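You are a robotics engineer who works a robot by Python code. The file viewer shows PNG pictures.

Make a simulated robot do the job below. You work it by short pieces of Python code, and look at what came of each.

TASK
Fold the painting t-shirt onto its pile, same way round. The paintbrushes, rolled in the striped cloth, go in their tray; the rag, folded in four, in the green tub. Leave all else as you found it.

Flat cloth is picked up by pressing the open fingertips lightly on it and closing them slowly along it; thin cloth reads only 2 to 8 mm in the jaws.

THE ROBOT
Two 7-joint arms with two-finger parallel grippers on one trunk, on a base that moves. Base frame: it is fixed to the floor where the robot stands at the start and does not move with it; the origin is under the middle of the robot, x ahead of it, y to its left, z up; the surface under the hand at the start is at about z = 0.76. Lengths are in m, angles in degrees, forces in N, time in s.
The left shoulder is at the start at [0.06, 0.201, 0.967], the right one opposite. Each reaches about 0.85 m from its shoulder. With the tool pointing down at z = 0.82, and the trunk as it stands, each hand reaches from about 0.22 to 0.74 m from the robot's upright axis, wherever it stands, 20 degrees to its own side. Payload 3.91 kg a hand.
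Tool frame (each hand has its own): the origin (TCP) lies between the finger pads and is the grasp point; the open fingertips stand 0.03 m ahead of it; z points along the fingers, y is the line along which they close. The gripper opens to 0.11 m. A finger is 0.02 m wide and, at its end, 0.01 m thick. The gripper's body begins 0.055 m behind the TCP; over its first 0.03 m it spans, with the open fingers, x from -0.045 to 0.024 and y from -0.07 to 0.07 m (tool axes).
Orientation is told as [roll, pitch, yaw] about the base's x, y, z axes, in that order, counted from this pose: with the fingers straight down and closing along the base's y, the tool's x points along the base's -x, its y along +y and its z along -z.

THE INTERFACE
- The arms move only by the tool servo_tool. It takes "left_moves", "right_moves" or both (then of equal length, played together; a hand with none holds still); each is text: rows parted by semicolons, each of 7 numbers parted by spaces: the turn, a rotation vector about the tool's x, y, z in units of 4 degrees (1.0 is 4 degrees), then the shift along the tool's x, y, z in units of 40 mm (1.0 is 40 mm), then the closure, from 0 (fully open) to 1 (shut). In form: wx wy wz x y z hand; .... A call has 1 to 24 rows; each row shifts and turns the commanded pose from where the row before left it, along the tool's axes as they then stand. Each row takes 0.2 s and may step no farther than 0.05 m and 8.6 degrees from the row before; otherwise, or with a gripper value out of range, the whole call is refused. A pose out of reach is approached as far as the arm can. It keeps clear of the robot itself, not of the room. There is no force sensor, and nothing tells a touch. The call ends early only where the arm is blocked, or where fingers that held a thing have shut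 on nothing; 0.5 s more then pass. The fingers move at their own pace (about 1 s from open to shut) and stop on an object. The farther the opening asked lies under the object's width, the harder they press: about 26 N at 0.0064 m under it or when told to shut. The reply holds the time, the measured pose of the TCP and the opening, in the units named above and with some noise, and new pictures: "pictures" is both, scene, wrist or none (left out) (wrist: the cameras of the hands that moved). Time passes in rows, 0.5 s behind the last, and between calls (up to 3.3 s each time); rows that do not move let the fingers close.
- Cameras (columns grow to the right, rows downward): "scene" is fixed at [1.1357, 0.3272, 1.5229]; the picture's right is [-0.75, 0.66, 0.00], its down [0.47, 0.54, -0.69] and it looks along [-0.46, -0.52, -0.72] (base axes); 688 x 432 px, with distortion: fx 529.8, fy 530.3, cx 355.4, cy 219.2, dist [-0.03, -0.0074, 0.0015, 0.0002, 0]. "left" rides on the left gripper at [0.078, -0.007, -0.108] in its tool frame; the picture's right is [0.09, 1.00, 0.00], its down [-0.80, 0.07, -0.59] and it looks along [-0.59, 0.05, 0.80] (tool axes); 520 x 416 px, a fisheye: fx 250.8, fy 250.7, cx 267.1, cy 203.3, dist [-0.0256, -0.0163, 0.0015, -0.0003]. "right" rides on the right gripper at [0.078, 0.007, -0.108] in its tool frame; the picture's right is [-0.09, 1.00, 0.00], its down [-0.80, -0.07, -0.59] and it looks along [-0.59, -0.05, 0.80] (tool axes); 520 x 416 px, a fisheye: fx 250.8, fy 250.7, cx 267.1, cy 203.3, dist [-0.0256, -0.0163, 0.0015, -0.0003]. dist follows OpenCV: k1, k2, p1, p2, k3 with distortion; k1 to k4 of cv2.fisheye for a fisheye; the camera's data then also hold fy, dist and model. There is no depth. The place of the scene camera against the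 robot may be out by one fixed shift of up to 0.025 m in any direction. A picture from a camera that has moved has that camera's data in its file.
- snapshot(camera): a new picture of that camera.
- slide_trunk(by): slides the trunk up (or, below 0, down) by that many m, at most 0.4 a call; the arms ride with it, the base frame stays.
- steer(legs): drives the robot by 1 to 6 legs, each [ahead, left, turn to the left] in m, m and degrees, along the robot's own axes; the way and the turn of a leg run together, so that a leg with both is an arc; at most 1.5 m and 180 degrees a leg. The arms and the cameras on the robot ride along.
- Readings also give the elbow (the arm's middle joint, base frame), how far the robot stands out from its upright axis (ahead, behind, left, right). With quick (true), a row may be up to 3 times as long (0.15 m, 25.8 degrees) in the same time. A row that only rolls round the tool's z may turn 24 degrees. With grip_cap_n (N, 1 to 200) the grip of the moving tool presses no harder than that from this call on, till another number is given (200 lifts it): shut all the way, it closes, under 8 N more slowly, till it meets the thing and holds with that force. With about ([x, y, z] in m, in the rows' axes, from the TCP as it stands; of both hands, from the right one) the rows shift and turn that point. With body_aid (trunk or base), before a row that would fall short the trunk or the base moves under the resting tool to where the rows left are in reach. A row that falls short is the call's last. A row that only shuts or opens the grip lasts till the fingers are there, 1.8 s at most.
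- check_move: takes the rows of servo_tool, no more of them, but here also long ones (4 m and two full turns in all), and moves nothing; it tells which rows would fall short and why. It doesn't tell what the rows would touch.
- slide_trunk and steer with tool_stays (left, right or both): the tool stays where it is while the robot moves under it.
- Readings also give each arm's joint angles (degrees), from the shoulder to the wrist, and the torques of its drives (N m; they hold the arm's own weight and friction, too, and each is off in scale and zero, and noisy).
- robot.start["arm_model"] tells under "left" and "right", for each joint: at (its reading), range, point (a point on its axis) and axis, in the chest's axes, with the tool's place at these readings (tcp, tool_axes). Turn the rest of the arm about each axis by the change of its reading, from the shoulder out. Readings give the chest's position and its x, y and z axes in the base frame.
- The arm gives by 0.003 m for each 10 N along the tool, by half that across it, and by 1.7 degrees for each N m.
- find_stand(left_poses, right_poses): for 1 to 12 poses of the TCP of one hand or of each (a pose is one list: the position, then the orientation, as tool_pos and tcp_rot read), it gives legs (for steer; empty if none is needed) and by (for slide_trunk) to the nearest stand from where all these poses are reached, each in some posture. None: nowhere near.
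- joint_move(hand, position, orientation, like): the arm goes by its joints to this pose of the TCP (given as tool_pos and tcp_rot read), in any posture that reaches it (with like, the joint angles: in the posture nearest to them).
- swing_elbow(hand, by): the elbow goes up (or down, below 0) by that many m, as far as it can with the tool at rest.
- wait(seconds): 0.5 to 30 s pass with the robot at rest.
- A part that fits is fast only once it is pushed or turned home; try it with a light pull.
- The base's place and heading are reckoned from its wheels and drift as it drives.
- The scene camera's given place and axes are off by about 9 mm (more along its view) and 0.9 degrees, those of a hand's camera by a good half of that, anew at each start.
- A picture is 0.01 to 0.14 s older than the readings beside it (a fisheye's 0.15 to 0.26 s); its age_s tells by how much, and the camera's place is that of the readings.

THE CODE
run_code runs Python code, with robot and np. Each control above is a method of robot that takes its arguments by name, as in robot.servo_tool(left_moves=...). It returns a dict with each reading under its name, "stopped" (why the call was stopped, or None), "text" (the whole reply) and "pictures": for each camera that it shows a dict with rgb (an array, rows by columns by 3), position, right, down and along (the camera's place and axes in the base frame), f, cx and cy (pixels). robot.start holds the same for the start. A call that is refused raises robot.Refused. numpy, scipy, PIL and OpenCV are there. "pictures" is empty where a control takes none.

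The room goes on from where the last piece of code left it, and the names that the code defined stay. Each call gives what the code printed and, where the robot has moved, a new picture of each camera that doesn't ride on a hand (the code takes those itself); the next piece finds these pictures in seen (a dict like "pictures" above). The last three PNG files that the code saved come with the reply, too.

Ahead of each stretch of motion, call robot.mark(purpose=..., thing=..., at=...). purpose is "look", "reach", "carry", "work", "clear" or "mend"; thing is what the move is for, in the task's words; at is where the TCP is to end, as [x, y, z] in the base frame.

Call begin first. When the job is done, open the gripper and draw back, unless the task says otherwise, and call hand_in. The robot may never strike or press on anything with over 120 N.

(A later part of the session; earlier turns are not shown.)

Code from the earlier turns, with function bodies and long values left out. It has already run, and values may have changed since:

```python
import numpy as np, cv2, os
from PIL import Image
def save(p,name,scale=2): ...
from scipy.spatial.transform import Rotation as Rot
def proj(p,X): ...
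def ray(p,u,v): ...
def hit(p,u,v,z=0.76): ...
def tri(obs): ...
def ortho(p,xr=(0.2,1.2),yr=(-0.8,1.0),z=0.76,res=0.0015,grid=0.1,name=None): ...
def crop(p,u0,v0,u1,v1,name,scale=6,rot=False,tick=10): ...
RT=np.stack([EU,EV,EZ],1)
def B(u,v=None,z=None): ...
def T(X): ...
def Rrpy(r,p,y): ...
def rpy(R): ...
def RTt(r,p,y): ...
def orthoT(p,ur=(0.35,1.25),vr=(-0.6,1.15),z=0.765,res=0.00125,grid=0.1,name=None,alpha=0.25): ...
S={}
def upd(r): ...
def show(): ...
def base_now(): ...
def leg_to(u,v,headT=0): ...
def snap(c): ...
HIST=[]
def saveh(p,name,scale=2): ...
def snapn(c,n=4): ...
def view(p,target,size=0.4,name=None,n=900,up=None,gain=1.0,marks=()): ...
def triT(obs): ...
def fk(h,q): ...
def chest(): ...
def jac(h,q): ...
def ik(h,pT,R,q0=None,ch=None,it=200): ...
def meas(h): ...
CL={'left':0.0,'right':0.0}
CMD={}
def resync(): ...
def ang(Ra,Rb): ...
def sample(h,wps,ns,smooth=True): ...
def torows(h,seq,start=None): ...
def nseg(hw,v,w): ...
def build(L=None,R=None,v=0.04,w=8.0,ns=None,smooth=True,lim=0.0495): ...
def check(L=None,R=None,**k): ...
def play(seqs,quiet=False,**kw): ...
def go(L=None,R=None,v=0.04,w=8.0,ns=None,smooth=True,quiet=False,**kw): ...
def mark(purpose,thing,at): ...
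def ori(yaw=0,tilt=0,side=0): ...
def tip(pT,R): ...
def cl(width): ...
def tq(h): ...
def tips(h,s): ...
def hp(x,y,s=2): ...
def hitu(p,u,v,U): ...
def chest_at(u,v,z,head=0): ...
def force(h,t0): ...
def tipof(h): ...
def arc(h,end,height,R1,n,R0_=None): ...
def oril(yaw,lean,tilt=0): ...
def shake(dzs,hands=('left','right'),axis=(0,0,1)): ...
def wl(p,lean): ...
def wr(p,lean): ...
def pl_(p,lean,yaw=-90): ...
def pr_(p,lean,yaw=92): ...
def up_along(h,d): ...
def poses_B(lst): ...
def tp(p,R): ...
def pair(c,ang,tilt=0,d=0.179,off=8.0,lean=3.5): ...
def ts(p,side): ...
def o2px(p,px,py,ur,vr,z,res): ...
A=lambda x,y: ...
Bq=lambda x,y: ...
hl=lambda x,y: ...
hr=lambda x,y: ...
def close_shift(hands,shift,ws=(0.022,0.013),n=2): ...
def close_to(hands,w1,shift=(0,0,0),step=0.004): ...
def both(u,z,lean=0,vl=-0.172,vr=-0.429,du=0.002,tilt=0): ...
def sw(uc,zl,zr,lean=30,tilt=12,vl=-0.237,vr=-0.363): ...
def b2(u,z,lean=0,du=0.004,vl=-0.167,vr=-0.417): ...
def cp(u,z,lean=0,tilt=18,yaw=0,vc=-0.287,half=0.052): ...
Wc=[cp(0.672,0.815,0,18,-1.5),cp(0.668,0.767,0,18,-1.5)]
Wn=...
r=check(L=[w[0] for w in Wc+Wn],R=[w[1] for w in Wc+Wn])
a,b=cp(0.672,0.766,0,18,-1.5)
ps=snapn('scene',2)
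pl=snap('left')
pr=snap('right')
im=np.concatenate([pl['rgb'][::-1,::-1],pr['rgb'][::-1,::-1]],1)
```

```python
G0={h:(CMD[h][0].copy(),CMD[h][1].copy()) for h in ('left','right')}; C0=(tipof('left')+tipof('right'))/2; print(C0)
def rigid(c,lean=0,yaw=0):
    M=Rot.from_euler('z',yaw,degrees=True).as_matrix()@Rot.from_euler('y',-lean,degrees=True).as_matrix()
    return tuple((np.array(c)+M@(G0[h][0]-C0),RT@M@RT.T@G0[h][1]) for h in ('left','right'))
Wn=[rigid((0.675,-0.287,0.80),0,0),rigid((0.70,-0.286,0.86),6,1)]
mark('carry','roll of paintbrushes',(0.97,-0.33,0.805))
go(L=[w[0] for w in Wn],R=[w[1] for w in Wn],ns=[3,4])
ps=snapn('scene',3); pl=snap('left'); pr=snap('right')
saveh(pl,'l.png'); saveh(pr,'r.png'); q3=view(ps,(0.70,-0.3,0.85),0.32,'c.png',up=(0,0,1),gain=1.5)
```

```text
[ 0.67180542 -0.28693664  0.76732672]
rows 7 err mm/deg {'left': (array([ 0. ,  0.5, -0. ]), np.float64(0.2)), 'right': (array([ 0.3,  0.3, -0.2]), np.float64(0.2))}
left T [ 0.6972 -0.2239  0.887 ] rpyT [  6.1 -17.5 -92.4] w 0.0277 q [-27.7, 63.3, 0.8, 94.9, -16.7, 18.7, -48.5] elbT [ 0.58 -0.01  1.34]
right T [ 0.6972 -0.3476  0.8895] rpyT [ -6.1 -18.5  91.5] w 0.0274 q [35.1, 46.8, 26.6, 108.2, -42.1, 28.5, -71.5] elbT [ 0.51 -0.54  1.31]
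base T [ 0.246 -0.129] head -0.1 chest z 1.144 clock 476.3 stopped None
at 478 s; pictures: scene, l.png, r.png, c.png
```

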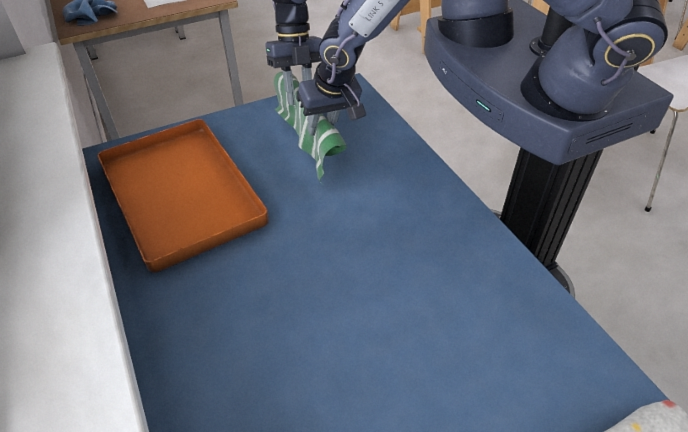

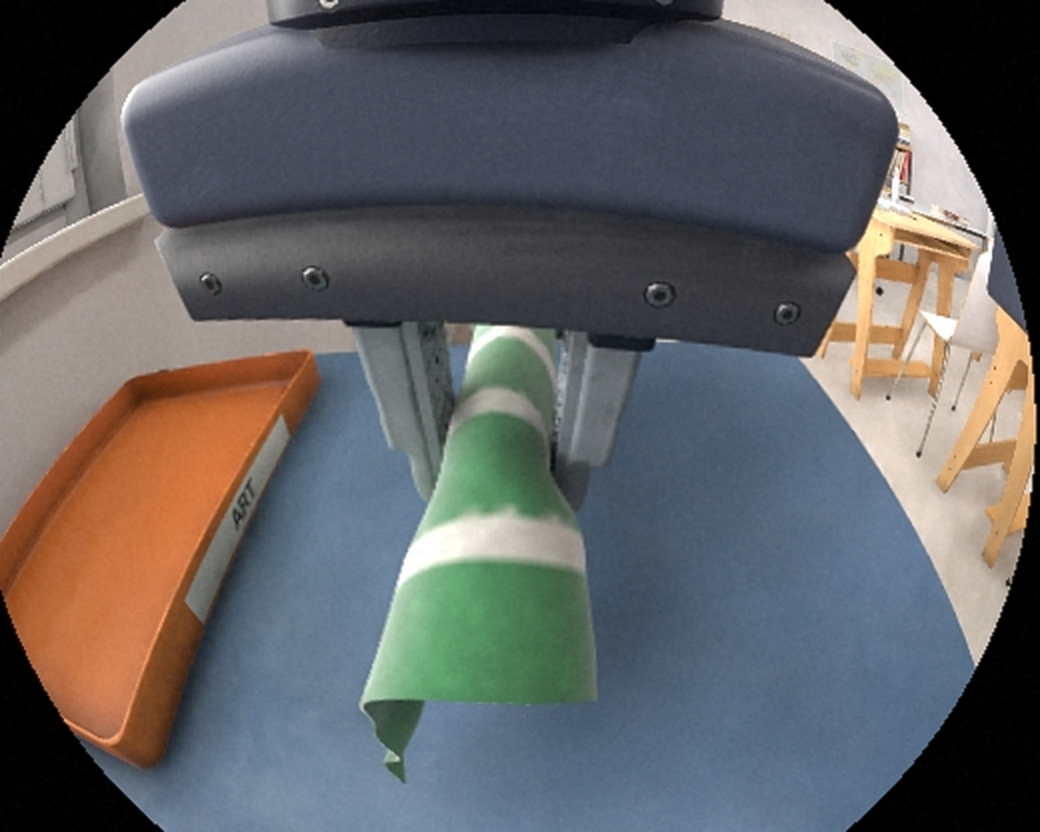

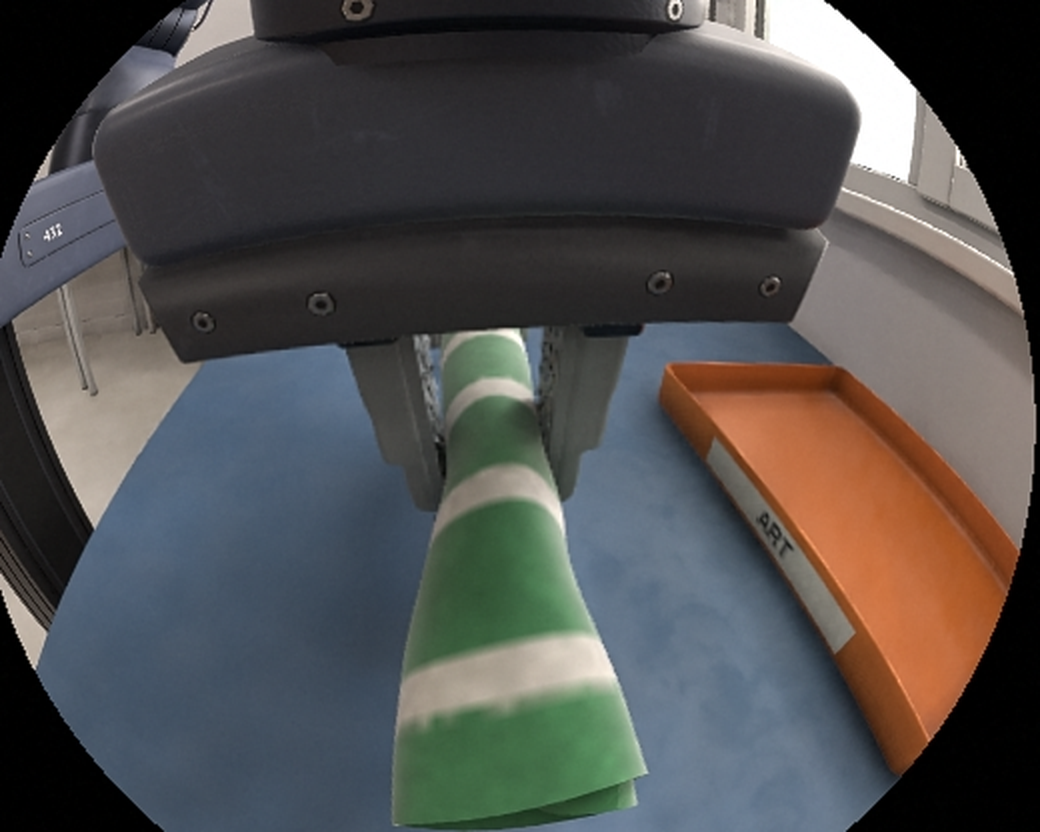

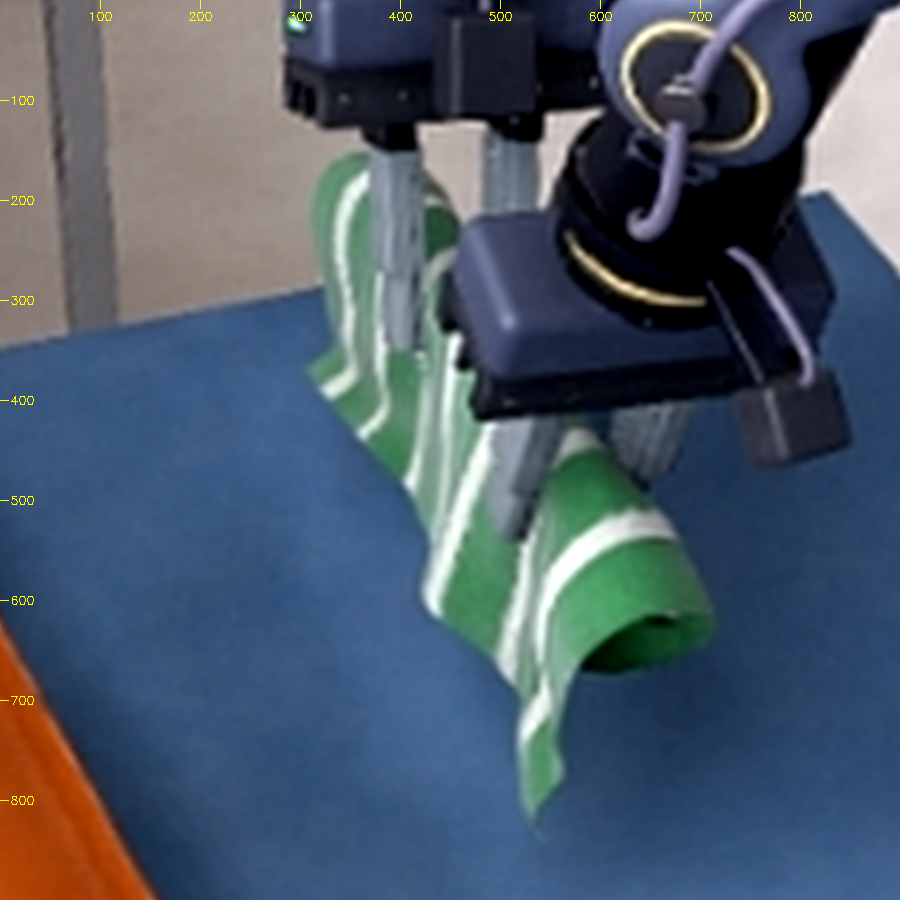

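```python
Wn=[rigid((0.80,-0.283,0.858),17,3),rigid((0.872,-0.281,0.832),25,5),rigid((0.915,-0.280,0.818),26,5.5),rigid((0.945,-0.279,0.793),26,5.5),rigid((0.968,-0.279,0.780),25,5.5)]
r=check(L=[w[0] for w in Wn],R=[w[1] for w in Wn])
if 'every row' in r['text']:
    go(L=[w[0] for w in Wn],R=[w[1] for w in Wn],ns=[4,3,2,2,3])
    ps=snapn('scene',3); pl=snap('left'); pr=snap('right')
    saveh(pl,'l.png'); saveh(pr,'r.png'); q3=view(ps,(0.965,-0.27,0.785),0.36,'c.png',up=(0,0,1),gain=1.5)
```

```text
rows [3, 2, 2, 1, 1] | every row is in reach
rows 14 err mm/deg {'left': (array([-0.1,  0.3, -0.4]), np.float64(0.3)), 'right': (array([ 0.1,  0.8, -0.4]), np.float64(0.4))}
left T [ 0.9516 -0.2183  0.8046] rpyT [ 26.2 -15.6 -93.7] w 0.0275 q [-16.2, 95.6, 1.3, 33.6, -22.3, 28.6, -61.1] elbT [ 0.63 -0.03  1.14]
right T [ 0.9605 -0.3411  0.8063] rpyT [-26.2 -16.8 102.2] w 0.0274 q [25.9, 84.6, 37.4, 45.0, -43.3, 38.2, -99.4] elbT [ 0.61 -0.48  1.12]
base T [ 0.246 -0.129] head -0.1 chest z 1.1441 clock 481.0 stopped None
at 484 s; pictures: scene, l.png, r.png, c.png
```

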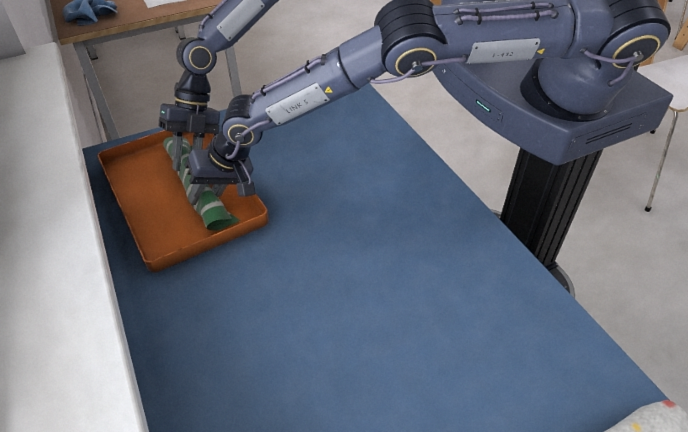

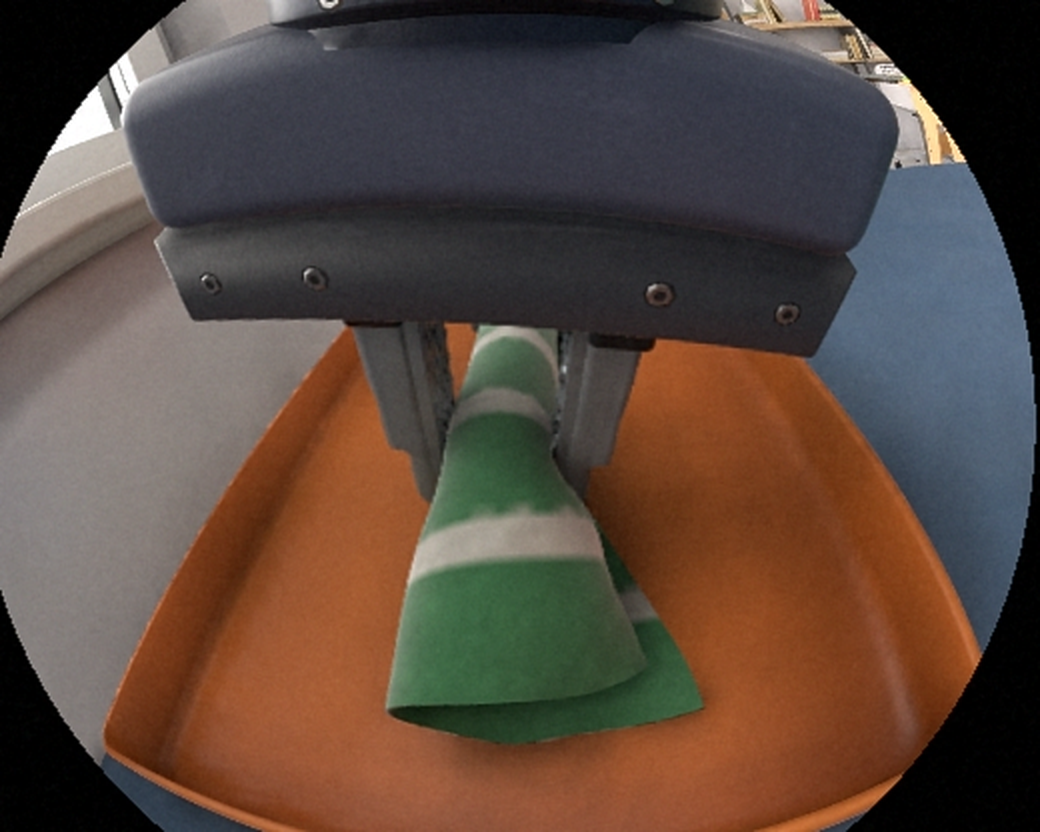

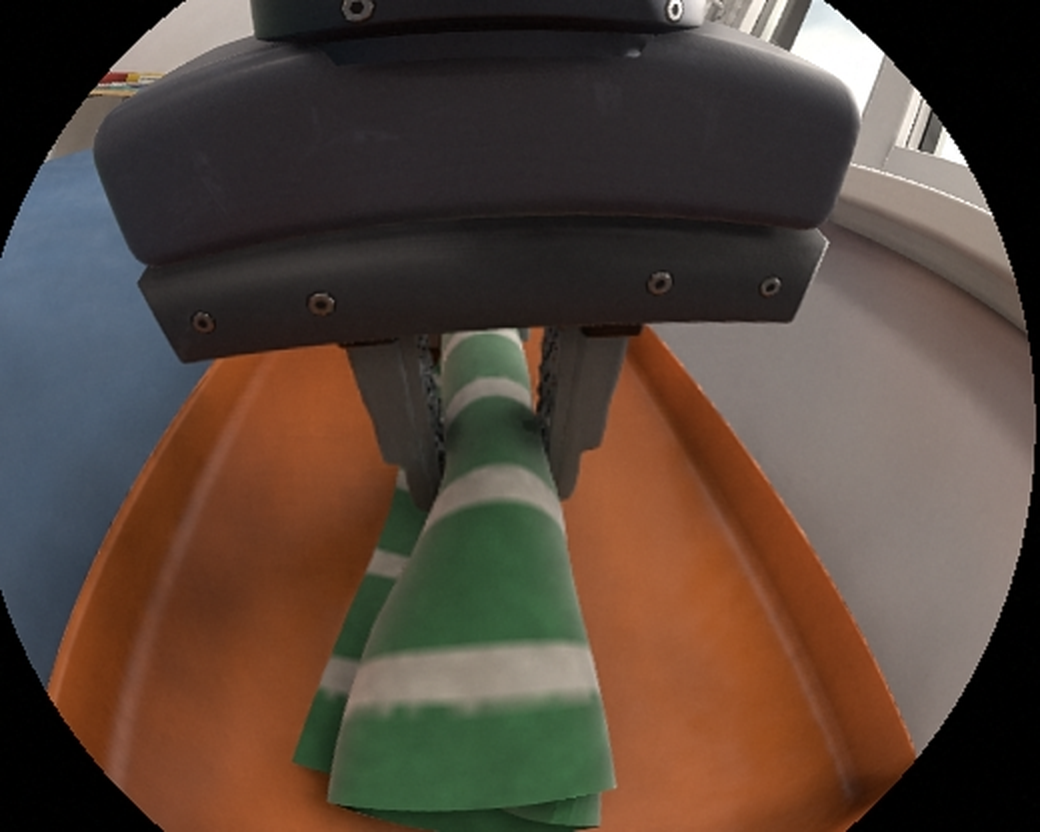

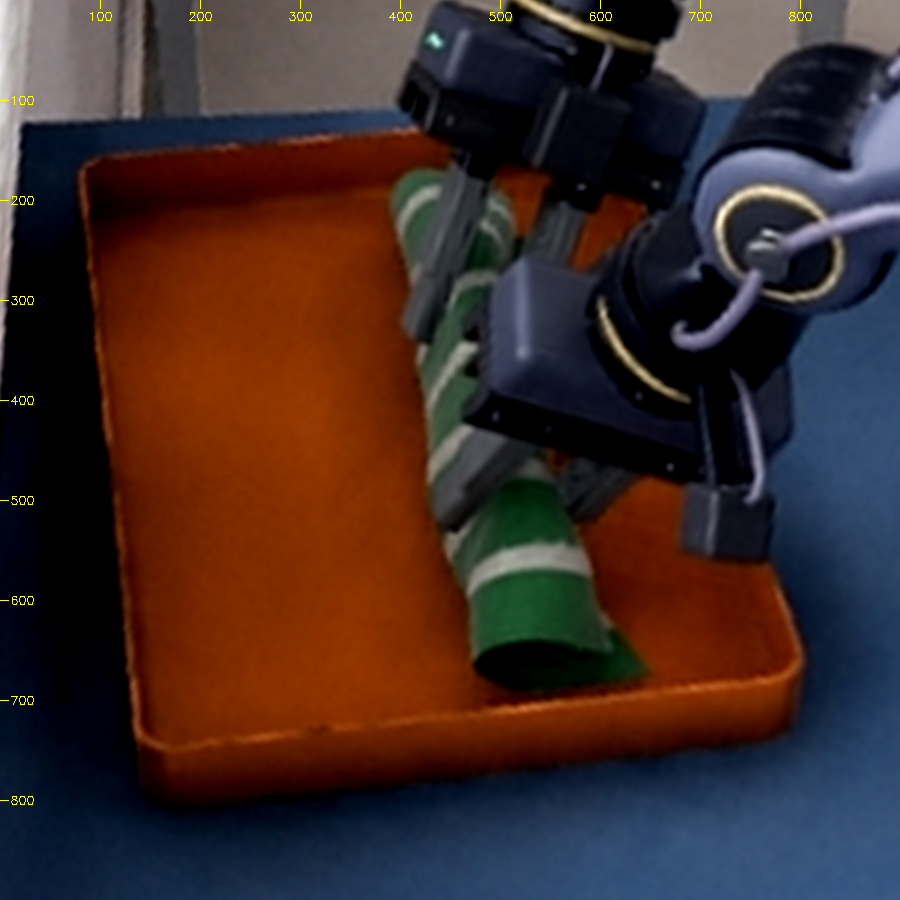

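```python
show()
pl=snap('left'); pr=snap('right'); ps=snap('scene')
saveh(pl,'l.png'); saveh(pr,'r.png'); save(ps,'s.png')
```

```text
left T [ 0.9516 -0.2183  0.8046] rpyT [ 26.2 -15.6 -93.7] w 0.0275 q [-16.2, 95.6, 1.3, 33.6, -22.3, 28.6, -61.1] elbT [ 0.63 -0.03  1.14]
right T [ 0.9605 -0.3411  0.8063] rpyT [-26.2 -16.8 102.2] w 0.0274 q [25.9, 84.6, 37.4, 45.0, -43.3, 38.2, -99.4] elbT [ 0.61 -0.48  1.12]
base T [ 0.246 -0.129] head -0.1 chest z 1.1441 clock 481.0 stopped None
at 485 s; pictures: l.png, r.png, s.png
```

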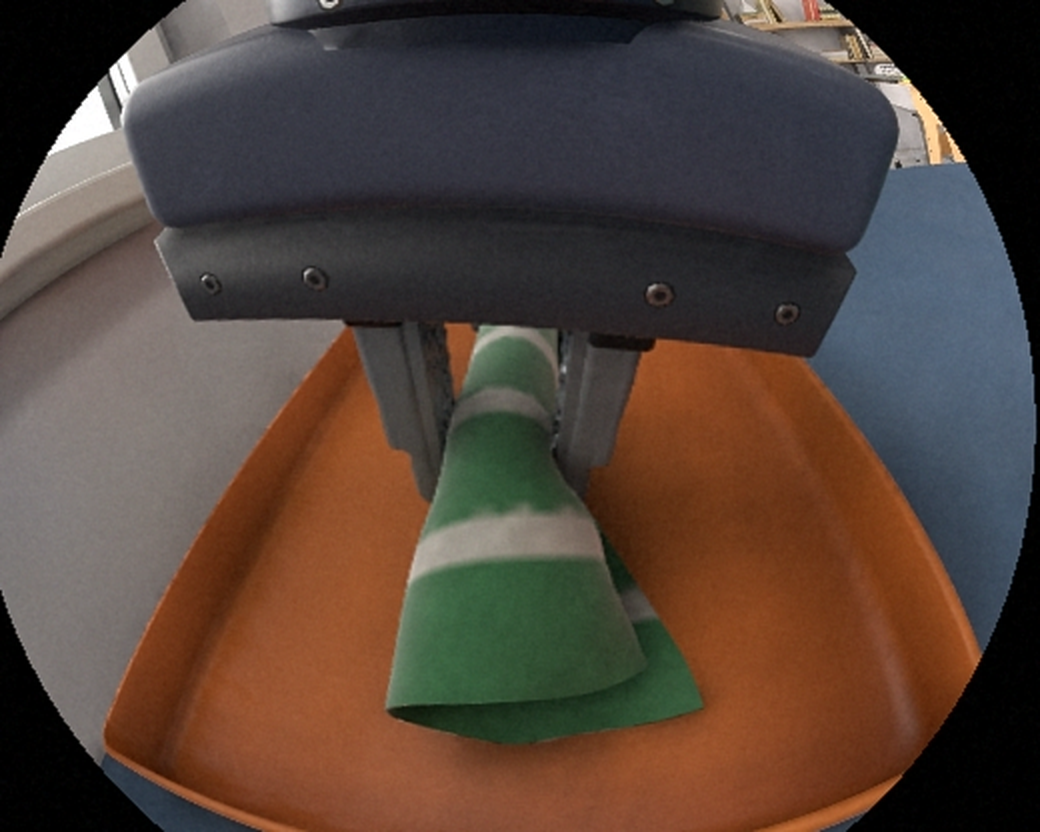

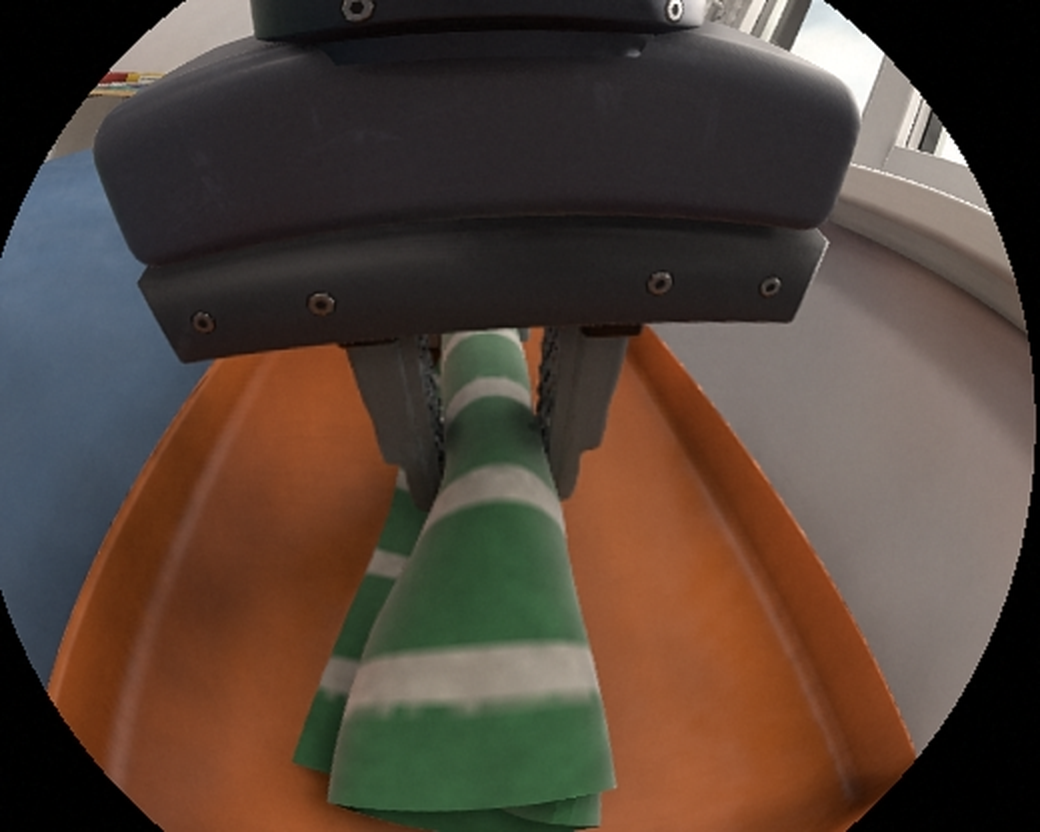

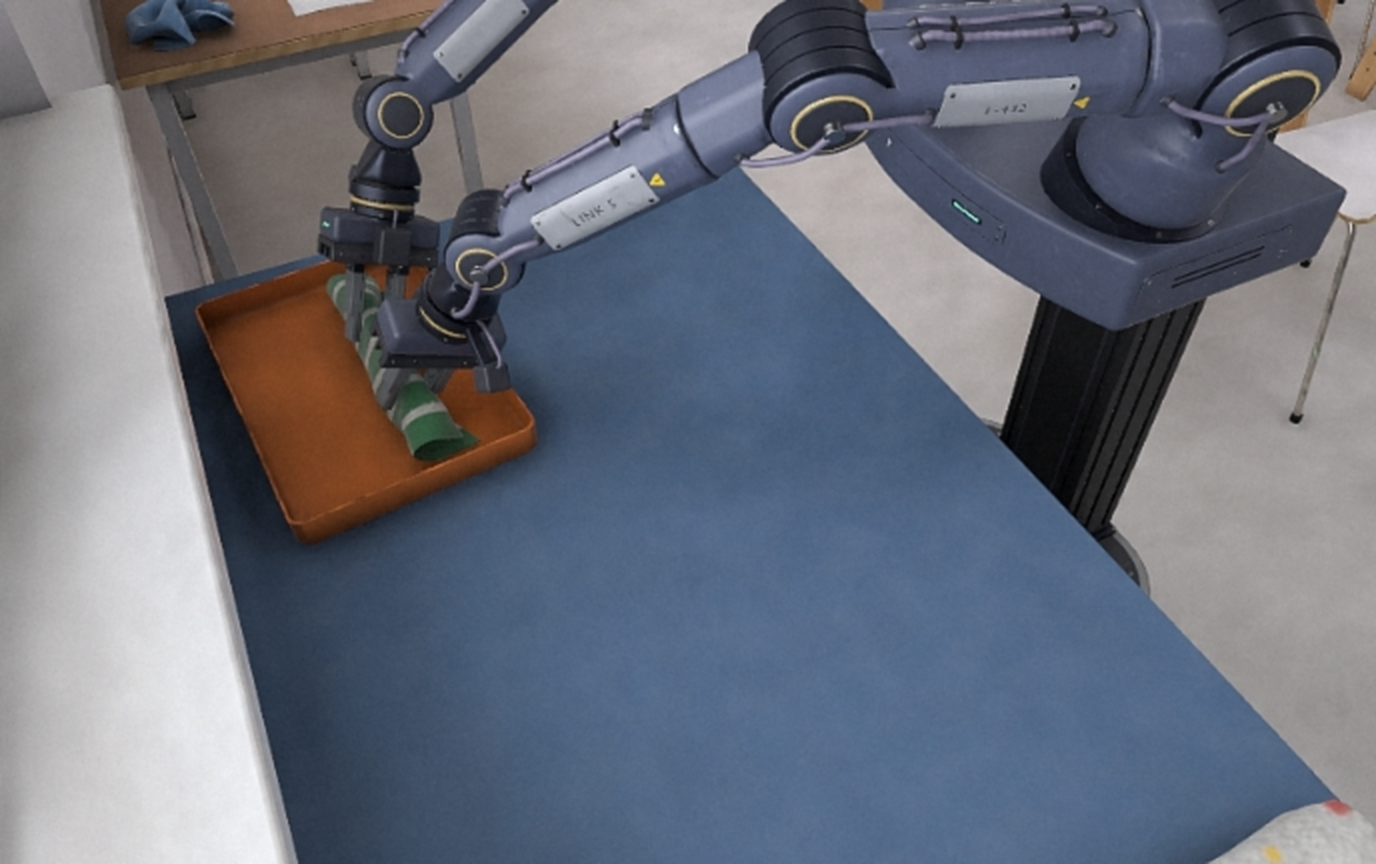

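```python
mark('clear','paintbrushes rolled in the striped cloth',(0.92,-0.28,0.87))
(pL,RL),(pR,RR)=CMD['left'],CMD['right']
dz=np.array([0,0,0.002])
L=[(pL+dz*0.5,None,cl(0.036)),(pL+dz,None,cl(0.048)),(up_along('left',0.02)[0]+dz,None,cl(0.054)),(up_along('left',0.075)[0]+dz,None,cl(0.054))]
R=[(pR+dz*0.5,None,cl(0.036)),(pR+dz,None,cl(0.048)),(up_along('right',0.02)[0]+dz,None,cl(0.054)),(up_along('right',0.075)[0]+dz,None,cl(0.054))]
print(CL)
go(L=L,R=R,ns=[2,3,3,3],smooth=False,grip_cap_n=200)
pl=snap('left'); pr=snap('right'); ps=snap('scene')
saveh(pl,'l.png'); saveh(pr,'r.png'); view(ps,(0.97,-0.28,0.78),0.5,'s.png')
```

```text
{'left': 0.8090909090909091, 'right': 0.8090909090909091}
rows 11 err mm/deg {'left': (array([-0.3,  0.4, -0.3]), np.float64(0.2)), 'right': (array([ 0.2,  0.8, -0.4]), np.float64(0.1))}
left T [ 0.9199 -0.1983  0.8717] rpyT [ 26.  -15.6 -93.7] w 0.0525 q [-18.7, 79.3, -1.8, 56.7, -22.9, 22.5, -56.1] elbT [ 0.62 -0.01  1.24]
right T [ 0.9324 -0.3675  0.8727] rpyT [-26.2 -17.2 102.1] w 0.055 q [31.2, 72.5, 38.7, 59.7, -44.1, 38.4, -94.6] elbT [ 0.58 -0.52  1.18]
base T [ 0.246 -0.129] head -0.1 chest z 1.1444 clock 493.9 stopped None
at 494 s; pictures: scene, l.png, r.png, s.png
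```

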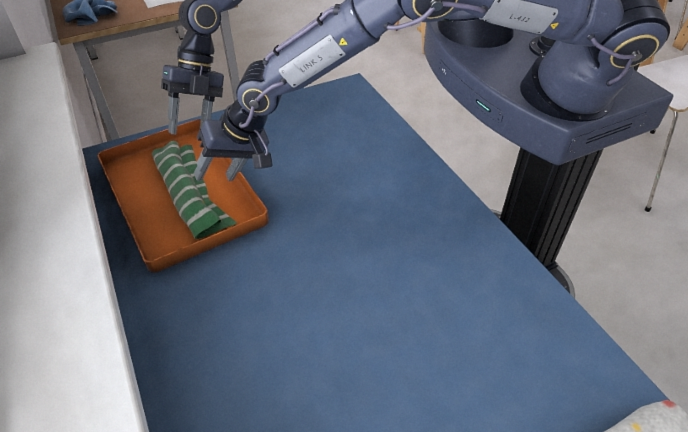

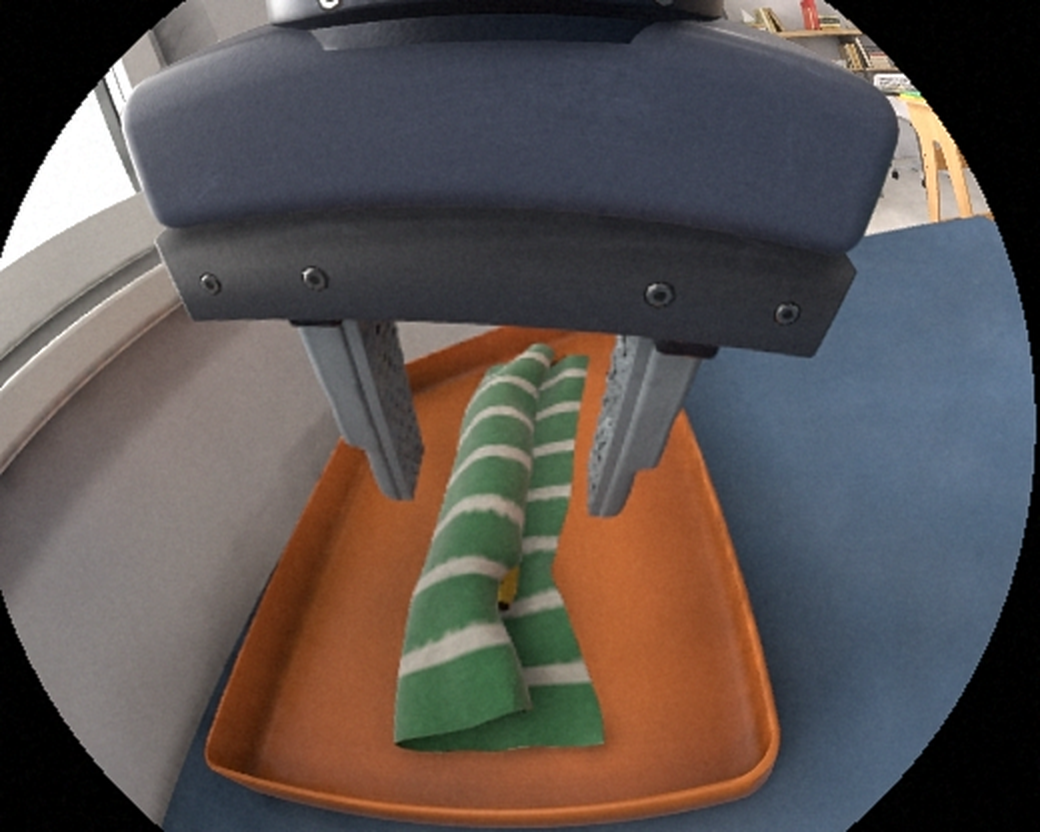

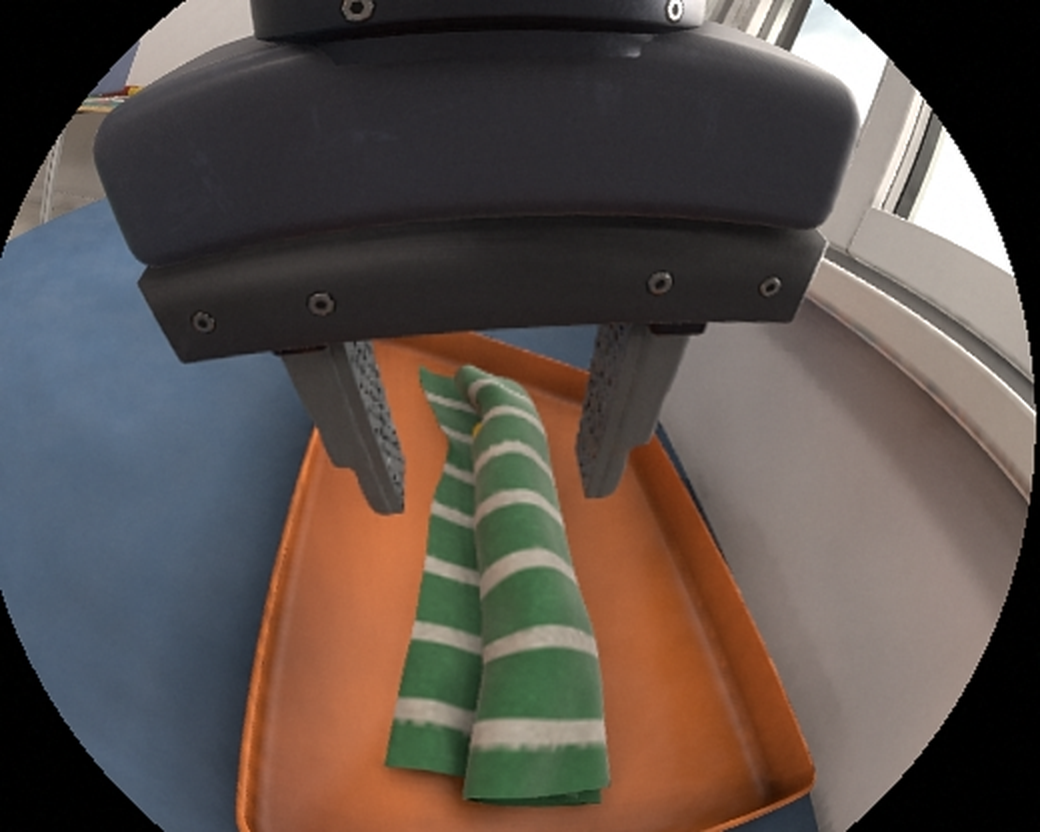

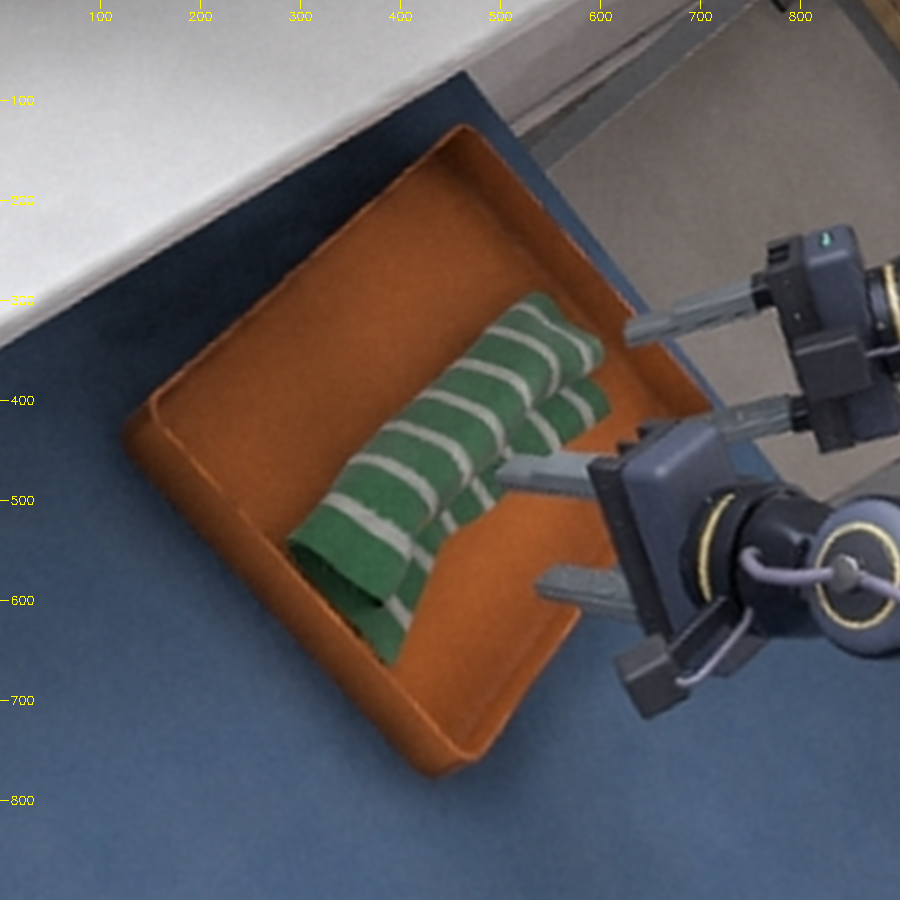

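```python
pl=snapn('left',6); pr=snapn('right',6)
ql=view(pl,(0.965,-0.22,0.775),0.2,'l.png',up=(0,-1,1),gain=1.3)
qr=view(pr,(0.965,-0.30,0.775),0.25,'r.png',up=(0,1,1),gain=1.3)
ps=snapn('scene',6)
view(ps,(0.965,-0.28,0.78),0.3,'s.png',gain=1.3)
```

```text
at 494 s; pictures: l.png, r.png, s.png
```

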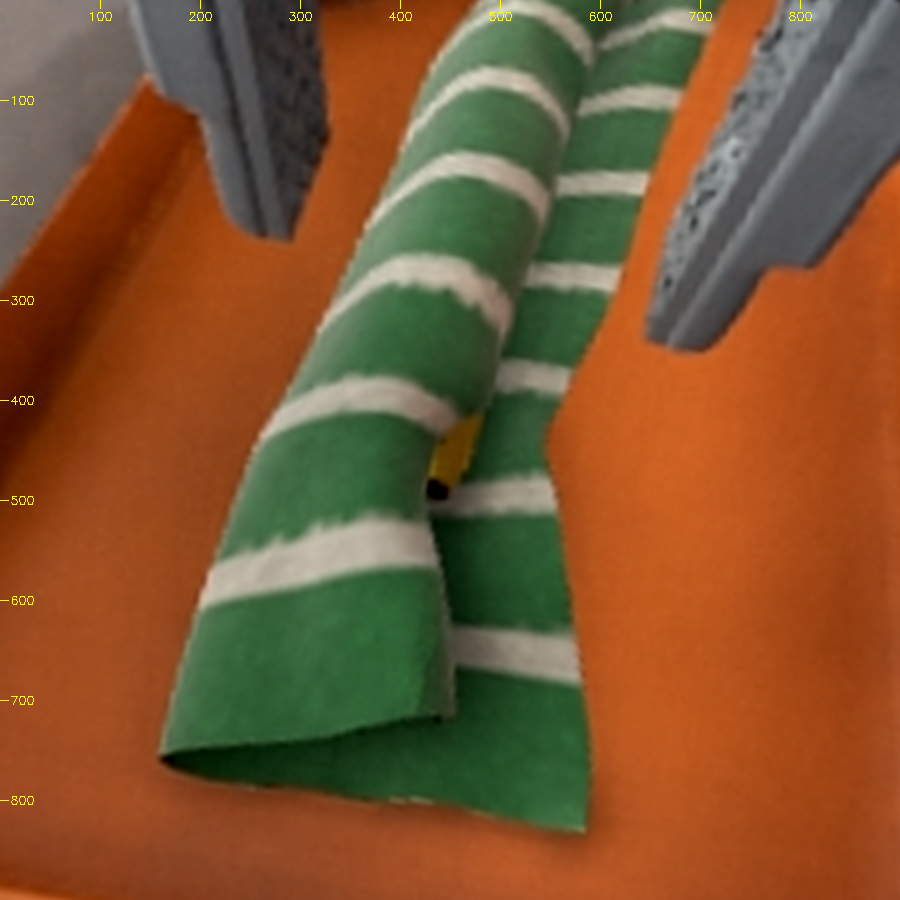

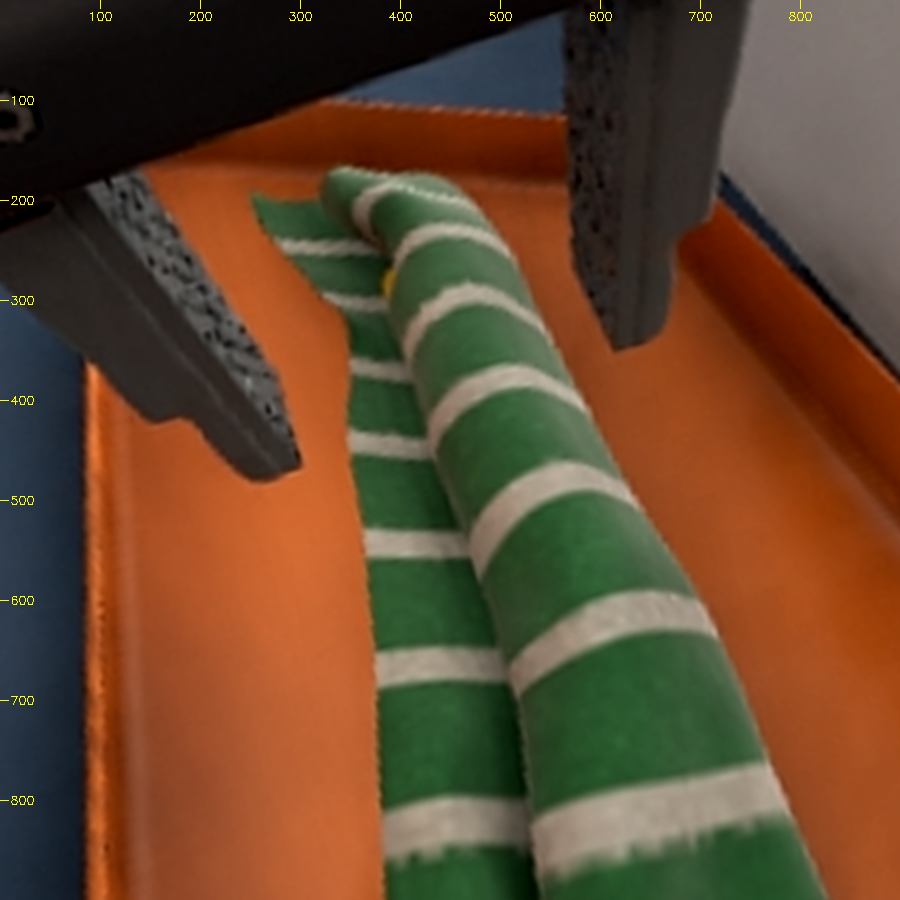

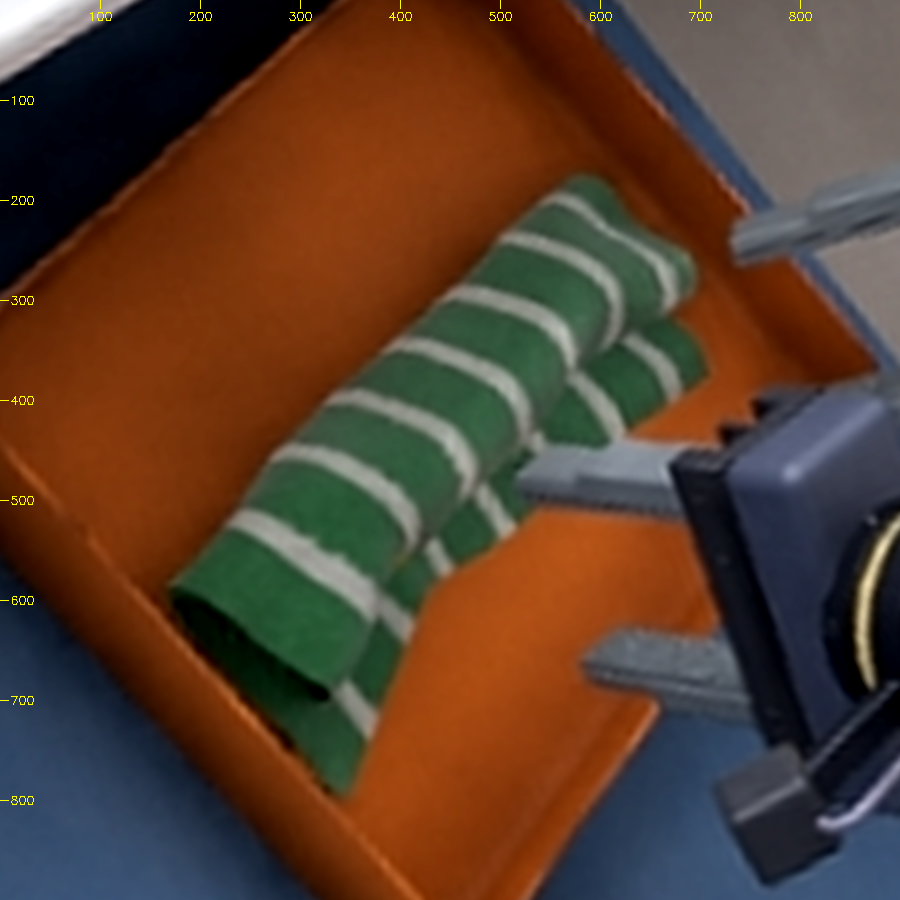

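```python
print(len(HIST))
idx=[i for i,(c,p) in enumerate(HIST) if c=='left']
print(idx[-80:])
# distinct poses
sel=[]; last=None
for i in idx:
    p=HIST[i][1]
    if last is None or np.linalg.norm(np.array(p['position'])-last)>0.003:
        sel.append(i); last=np.array(p['position'])
print(len(sel)); 
sel=sel[-36:]
for i in sel: print(i,T(HIST[i][1]['position']).round(3),end='; ')
def sheet(ids,name,cols=4,sc=0.8):
    ims=[]
    for i in ids:
        c,p=HIST[i]; im=np.ascontiguousarray(p['rgb'][::-1,::-1]) if c!='scene' else p['rgb'].copy()
        im=cv2.resize(im,None,fx=sc,fy=sc,interpolation=cv2.INTER_AREA); cv2.putText(im,str(i),(5,20),0,0.7,(255,255,0),2); ims.append(im)
    while len(ims)%cols: ims.append(np.zeros_like(ims[0]))
    Image.fromarray(np.vstack([np.hstack(ims[k:k+cols]) for k in range(0,len(ims),cols)])).save(name)
sheet(sel[:12],'a.png'); sheet(sel[12:24],'b.png'); sheet(sel[24:],'c.png')
```

```text
266
[50, 52, 54, 56, 59, 62, 64, 66, 70, 78, 80, 82, 84, 87, 91, 96, 99, 101, 103, 106, 108, 111, 113, 116, 119, 122, 125, 128, 132, 135, 137, 140, 142, 144, 147, 150, 153, 155, 157, 160, 163, 165, 167, 169, 172, 175, 178, 180, 184, 186, 188, 190, 192, 195, 197, 199, 202, 204, 206, 209, 212, 215, 217, 220, 223, 226, 229, 231, 233, 236, 239, 242, 244, 247, 249, 252, 255, 257, 260, 263]
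76
155 [0.801 0.518 0.901]; 157 [0.771 0.501 0.978]; 160 [0.657 0.721 1.117]; 163 [0.736 0.819 0.962]; 165 [0.737 0.826 0.999]; 167 [0.675 0.198 0.993]; 169 [0.681 0.167 0.9  ]; 172 [0.67  0.265 1.037]; 175 [0.652 0.57  1.194]; 178 [0.657 0.821 0.985]; 180 [0.673 0.811 1.108]; 184 [ 0.788 -0.131  0.962]; 186 [ 0.823 -0.158  0.862]; 188 [0.694 0.11  0.952]; 190 [ 0.677 -0.172  0.86 ]; 192 [0.761 0.047 0.961]; 195 [ 0.766 -0.074  0.949]; 197 [ 0.753 -0.101  0.899]; 202 [ 0.751 -0.101  0.913]; 204 [ 0.755 -0.097  0.899]; 206 [ 0.747 -0.097  0.899]; 209 [ 0.708 -0.094  0.946]; 212 [ 0.59  -0.094  0.914]; 215 [ 0.624 -0.094  0.987]; 223 [ 0.595 -0.132  0.893]; 226 [ 0.593 -0.131  0.888]; 229 [ 0.514 -0.09   0.932]; 231 [ 0.525 -0.091  0.899]; 233 [ 0.533 -0.091  0.899]; 236 [ 0.746 -0.09   0.934]; 239 [ 0.709 -0.122  0.992]; 244 [ 0.666 -0.118  0.874]; 247 [ 0.669 -0.118  0.874]; 252 [ 0.684 -0.117  0.965]; 255 [ 0.905 -0.115  0.874]; 260 [ 0.873 -0.095  0.941];
at 494 s; pictures: a.png, b.png, c.png
```

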